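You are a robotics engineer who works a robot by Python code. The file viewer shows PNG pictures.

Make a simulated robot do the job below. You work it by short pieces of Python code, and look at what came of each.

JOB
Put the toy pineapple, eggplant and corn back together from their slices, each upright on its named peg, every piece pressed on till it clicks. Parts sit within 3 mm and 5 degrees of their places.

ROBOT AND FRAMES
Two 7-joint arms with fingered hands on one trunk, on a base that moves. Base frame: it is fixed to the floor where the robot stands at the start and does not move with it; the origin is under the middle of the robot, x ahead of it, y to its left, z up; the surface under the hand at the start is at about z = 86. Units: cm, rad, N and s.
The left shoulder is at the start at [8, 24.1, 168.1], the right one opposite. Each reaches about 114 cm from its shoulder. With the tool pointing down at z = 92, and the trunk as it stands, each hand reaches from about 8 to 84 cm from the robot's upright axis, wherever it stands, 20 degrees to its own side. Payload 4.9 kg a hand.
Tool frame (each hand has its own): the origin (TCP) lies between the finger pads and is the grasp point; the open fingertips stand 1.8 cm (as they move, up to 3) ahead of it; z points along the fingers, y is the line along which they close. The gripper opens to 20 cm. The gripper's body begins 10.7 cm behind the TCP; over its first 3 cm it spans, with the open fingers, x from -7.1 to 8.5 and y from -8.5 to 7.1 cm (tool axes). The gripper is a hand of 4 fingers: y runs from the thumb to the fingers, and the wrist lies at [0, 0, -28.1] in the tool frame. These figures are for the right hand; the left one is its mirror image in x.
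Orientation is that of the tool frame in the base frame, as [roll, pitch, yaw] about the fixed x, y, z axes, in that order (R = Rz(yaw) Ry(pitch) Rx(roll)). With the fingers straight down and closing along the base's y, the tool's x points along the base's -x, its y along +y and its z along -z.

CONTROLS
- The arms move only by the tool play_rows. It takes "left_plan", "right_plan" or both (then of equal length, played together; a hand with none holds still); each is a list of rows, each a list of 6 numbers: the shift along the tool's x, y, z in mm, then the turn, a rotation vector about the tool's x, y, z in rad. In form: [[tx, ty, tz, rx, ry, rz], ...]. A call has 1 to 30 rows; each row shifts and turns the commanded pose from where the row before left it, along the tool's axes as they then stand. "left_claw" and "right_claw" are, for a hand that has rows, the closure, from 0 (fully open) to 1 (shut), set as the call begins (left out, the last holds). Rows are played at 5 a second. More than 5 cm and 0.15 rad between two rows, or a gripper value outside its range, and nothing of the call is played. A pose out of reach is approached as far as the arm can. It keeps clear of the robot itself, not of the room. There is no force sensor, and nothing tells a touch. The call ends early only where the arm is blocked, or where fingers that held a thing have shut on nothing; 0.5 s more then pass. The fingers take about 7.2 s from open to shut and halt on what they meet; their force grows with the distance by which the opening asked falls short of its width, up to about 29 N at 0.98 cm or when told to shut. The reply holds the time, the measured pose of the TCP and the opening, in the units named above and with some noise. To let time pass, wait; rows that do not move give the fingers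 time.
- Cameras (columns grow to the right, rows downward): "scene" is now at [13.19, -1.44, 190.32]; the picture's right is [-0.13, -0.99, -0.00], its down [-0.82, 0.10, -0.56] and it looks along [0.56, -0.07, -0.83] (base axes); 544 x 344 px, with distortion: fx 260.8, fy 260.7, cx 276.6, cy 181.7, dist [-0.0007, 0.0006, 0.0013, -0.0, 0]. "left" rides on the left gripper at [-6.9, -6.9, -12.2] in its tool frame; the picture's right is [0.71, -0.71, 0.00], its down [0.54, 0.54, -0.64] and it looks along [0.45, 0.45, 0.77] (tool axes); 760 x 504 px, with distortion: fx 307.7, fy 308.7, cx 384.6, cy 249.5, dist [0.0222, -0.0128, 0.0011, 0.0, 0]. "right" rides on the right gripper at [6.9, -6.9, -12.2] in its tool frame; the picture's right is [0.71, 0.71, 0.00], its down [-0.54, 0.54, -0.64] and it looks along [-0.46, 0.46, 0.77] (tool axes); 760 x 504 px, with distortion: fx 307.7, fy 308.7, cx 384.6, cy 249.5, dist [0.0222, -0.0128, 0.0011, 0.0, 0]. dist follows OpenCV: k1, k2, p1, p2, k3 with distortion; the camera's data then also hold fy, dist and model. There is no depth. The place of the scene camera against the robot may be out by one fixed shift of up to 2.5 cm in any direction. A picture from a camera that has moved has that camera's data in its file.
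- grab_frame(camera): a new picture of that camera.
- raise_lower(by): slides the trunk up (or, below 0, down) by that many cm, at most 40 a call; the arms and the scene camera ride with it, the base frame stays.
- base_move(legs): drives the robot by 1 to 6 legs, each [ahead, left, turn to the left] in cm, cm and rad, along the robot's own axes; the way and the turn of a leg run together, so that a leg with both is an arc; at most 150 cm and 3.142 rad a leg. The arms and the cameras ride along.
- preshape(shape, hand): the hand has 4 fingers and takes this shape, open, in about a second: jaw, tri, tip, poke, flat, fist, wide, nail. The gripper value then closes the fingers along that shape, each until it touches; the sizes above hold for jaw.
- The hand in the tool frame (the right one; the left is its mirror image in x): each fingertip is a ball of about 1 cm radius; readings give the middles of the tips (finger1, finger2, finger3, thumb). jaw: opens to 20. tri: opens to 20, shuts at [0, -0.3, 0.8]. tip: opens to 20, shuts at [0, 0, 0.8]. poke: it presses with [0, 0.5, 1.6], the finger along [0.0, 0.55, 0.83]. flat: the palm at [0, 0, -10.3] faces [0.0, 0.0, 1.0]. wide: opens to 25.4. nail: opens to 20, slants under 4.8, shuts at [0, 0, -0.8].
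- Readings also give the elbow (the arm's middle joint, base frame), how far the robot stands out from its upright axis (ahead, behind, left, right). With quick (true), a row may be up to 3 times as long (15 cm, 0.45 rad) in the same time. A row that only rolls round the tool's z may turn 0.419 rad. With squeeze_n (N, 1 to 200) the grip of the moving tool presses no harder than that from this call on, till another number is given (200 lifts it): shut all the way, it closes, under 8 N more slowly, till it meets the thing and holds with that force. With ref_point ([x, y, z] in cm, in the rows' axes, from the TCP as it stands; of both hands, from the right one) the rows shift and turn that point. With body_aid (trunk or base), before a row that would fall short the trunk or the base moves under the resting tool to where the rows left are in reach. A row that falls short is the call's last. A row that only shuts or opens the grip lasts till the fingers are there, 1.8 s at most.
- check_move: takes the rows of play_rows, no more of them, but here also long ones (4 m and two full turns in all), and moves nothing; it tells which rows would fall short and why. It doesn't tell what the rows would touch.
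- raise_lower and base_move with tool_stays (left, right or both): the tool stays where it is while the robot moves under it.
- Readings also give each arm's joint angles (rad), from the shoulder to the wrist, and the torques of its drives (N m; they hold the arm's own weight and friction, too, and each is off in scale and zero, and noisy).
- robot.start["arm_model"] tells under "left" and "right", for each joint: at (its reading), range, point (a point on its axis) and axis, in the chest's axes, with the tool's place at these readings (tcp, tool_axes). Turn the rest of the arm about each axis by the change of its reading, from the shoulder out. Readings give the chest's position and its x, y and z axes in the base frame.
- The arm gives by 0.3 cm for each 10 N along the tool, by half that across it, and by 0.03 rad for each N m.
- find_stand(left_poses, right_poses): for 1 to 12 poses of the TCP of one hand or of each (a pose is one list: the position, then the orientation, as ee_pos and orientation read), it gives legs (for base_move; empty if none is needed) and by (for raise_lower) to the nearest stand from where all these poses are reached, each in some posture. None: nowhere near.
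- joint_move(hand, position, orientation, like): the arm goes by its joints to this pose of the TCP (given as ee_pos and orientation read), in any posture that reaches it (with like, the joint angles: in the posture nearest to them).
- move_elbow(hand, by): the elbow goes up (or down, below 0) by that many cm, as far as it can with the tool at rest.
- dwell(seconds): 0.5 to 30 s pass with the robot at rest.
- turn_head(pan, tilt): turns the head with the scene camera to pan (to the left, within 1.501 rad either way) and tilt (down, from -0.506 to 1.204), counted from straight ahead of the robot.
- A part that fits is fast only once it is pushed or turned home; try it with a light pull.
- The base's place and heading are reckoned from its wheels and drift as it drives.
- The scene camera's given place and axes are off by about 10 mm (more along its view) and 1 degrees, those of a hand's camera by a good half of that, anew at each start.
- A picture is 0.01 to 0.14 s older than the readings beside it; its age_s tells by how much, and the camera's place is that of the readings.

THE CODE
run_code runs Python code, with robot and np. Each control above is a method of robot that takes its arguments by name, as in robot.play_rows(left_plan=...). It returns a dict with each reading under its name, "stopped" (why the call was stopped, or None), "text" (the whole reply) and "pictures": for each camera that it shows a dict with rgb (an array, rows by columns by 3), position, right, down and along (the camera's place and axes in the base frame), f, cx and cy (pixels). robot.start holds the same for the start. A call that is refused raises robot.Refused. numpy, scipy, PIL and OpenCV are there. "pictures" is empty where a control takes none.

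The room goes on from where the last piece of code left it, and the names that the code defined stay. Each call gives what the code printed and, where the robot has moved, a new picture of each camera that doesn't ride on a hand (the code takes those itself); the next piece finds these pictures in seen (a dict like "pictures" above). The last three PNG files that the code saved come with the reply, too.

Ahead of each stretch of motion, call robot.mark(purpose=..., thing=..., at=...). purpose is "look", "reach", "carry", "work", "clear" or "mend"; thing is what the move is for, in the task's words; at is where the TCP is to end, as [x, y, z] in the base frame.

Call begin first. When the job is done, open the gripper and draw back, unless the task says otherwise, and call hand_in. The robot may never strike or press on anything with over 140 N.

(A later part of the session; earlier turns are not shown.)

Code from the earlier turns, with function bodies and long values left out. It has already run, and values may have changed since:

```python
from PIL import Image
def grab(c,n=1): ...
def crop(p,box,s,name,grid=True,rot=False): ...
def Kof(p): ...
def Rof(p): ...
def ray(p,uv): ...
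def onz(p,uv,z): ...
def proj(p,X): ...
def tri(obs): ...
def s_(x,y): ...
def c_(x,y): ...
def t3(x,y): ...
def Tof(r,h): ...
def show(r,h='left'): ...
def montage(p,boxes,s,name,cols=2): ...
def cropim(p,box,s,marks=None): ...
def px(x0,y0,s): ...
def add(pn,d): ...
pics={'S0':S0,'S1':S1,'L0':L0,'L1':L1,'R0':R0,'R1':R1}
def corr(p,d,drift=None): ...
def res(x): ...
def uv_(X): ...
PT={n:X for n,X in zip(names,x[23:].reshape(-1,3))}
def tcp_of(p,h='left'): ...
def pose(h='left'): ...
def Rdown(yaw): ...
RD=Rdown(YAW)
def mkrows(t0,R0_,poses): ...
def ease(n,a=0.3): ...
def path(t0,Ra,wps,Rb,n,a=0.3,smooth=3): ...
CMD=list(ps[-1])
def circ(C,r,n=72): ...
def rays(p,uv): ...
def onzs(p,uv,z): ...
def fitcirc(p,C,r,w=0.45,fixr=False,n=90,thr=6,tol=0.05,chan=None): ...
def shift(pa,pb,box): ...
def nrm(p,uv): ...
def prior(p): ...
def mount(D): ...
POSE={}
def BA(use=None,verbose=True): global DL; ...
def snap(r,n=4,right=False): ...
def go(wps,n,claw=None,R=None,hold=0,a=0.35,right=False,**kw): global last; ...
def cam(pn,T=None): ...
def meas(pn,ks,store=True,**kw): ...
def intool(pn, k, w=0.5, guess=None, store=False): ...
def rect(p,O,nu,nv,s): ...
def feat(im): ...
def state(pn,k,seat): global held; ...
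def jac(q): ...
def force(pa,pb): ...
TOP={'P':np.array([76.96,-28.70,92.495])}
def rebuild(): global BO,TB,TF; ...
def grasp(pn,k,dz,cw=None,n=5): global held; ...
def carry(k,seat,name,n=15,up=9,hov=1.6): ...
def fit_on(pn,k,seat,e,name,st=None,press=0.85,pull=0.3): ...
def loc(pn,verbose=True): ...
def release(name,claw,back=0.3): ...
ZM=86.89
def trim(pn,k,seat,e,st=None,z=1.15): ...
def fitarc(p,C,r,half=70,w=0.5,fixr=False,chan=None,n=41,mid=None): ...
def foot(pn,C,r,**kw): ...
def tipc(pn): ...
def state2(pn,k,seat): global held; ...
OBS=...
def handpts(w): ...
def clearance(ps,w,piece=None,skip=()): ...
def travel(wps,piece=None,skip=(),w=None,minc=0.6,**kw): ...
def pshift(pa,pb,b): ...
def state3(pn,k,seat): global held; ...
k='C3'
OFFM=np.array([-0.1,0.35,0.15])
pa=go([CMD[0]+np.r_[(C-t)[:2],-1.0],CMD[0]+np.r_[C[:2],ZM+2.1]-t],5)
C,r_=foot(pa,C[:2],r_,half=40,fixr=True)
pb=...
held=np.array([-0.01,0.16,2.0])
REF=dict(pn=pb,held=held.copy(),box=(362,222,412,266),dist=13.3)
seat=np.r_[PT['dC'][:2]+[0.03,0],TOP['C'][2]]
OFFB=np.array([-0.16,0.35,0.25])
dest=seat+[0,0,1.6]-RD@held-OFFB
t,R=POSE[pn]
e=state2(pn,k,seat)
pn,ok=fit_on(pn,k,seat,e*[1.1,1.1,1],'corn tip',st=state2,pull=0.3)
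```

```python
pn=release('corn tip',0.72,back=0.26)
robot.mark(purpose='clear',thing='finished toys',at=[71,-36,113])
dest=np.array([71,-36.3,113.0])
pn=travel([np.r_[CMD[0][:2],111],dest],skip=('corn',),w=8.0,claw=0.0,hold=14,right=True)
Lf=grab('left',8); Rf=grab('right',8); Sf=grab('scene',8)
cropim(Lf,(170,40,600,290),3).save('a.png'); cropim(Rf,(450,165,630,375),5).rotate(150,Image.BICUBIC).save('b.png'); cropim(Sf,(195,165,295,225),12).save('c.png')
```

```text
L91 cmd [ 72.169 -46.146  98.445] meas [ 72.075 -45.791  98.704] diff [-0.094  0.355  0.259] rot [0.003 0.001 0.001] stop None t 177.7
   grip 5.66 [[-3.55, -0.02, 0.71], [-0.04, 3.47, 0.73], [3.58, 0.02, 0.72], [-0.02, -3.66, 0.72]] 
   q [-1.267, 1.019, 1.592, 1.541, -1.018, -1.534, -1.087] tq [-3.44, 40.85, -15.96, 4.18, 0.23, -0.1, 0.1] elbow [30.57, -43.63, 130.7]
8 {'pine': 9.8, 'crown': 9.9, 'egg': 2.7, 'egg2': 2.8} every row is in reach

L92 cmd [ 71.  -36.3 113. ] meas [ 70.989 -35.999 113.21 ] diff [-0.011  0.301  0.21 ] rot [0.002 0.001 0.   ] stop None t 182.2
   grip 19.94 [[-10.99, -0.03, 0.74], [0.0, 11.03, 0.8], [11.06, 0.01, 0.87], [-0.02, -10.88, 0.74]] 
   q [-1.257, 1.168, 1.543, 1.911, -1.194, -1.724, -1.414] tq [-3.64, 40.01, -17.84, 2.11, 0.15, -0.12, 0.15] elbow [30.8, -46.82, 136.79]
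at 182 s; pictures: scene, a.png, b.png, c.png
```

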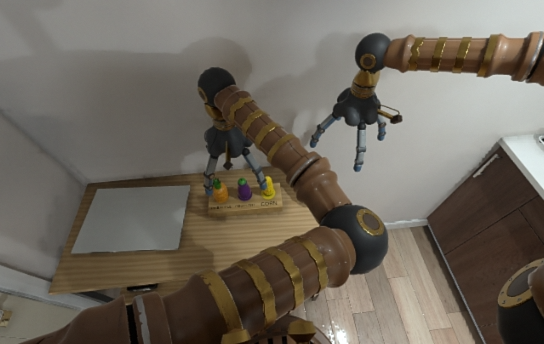

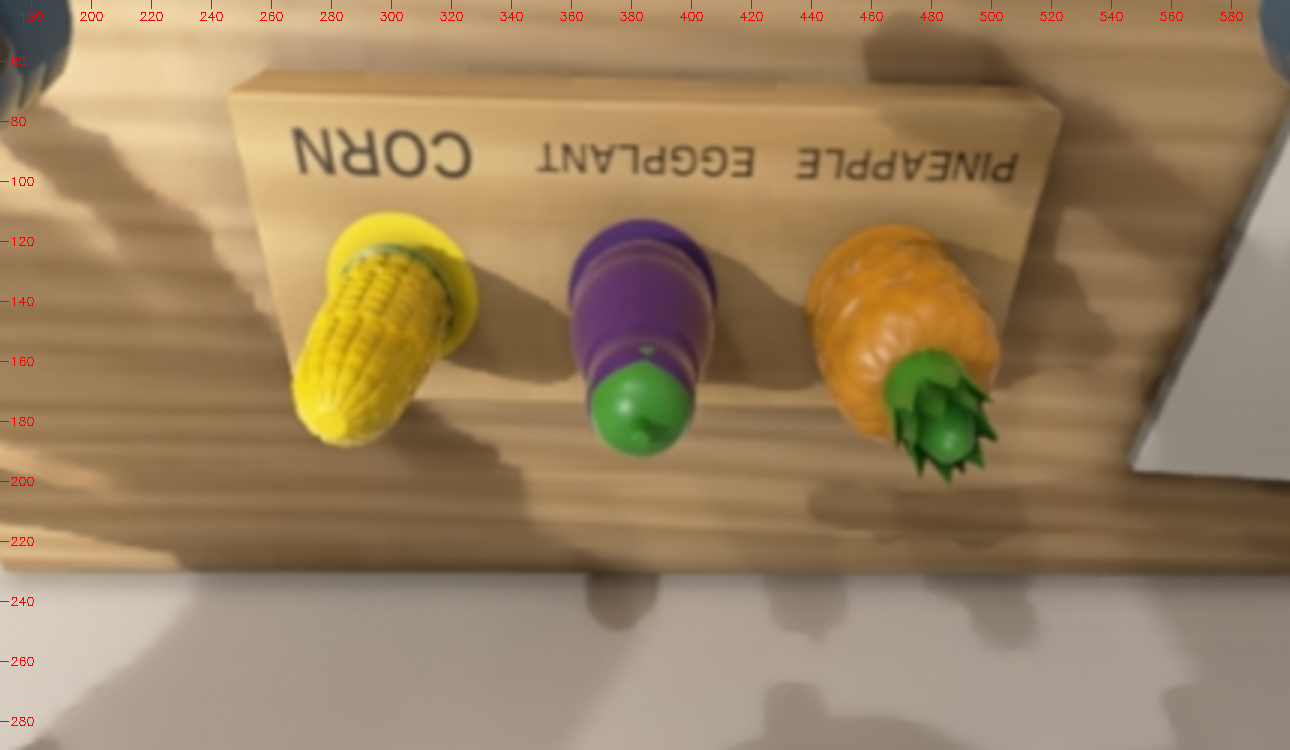

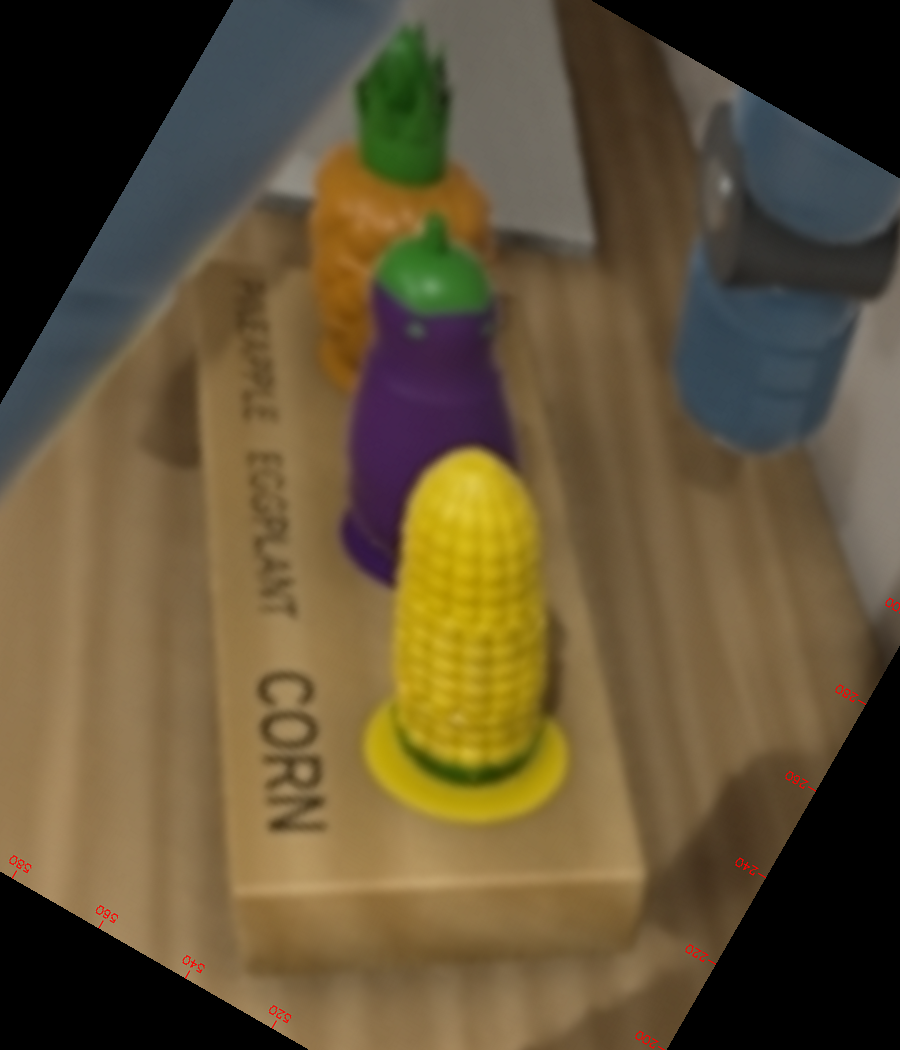

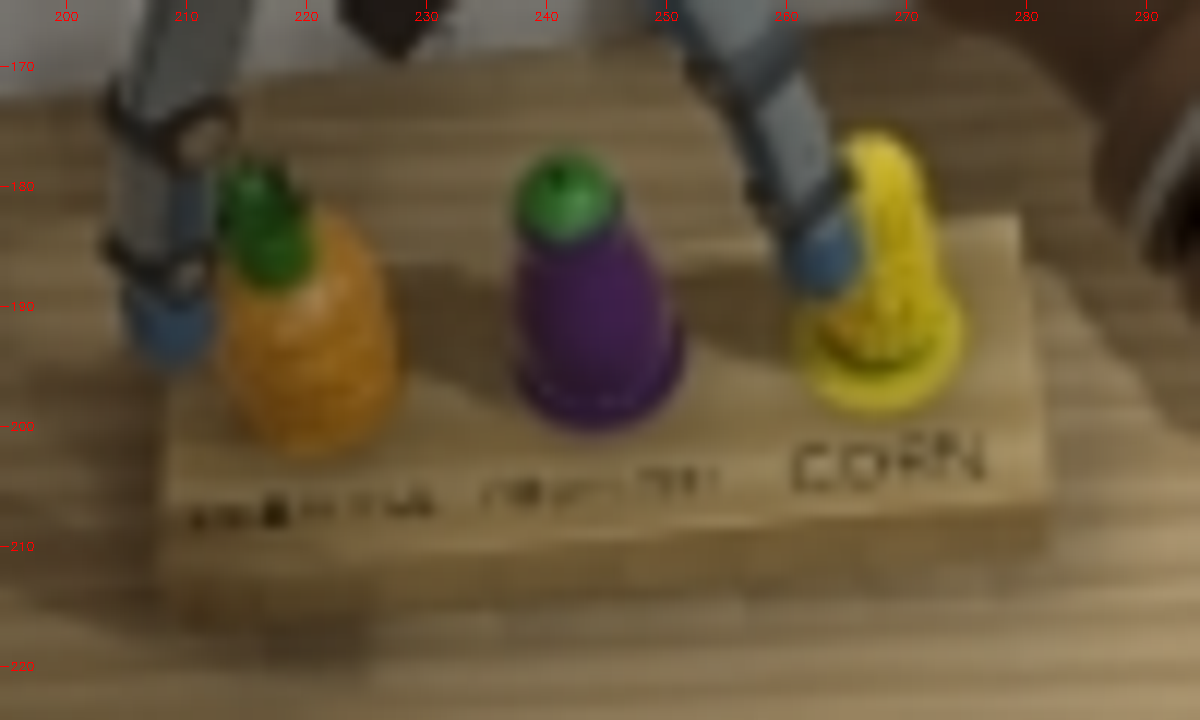

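Request:
hand_in()

```text
Handed in.
```

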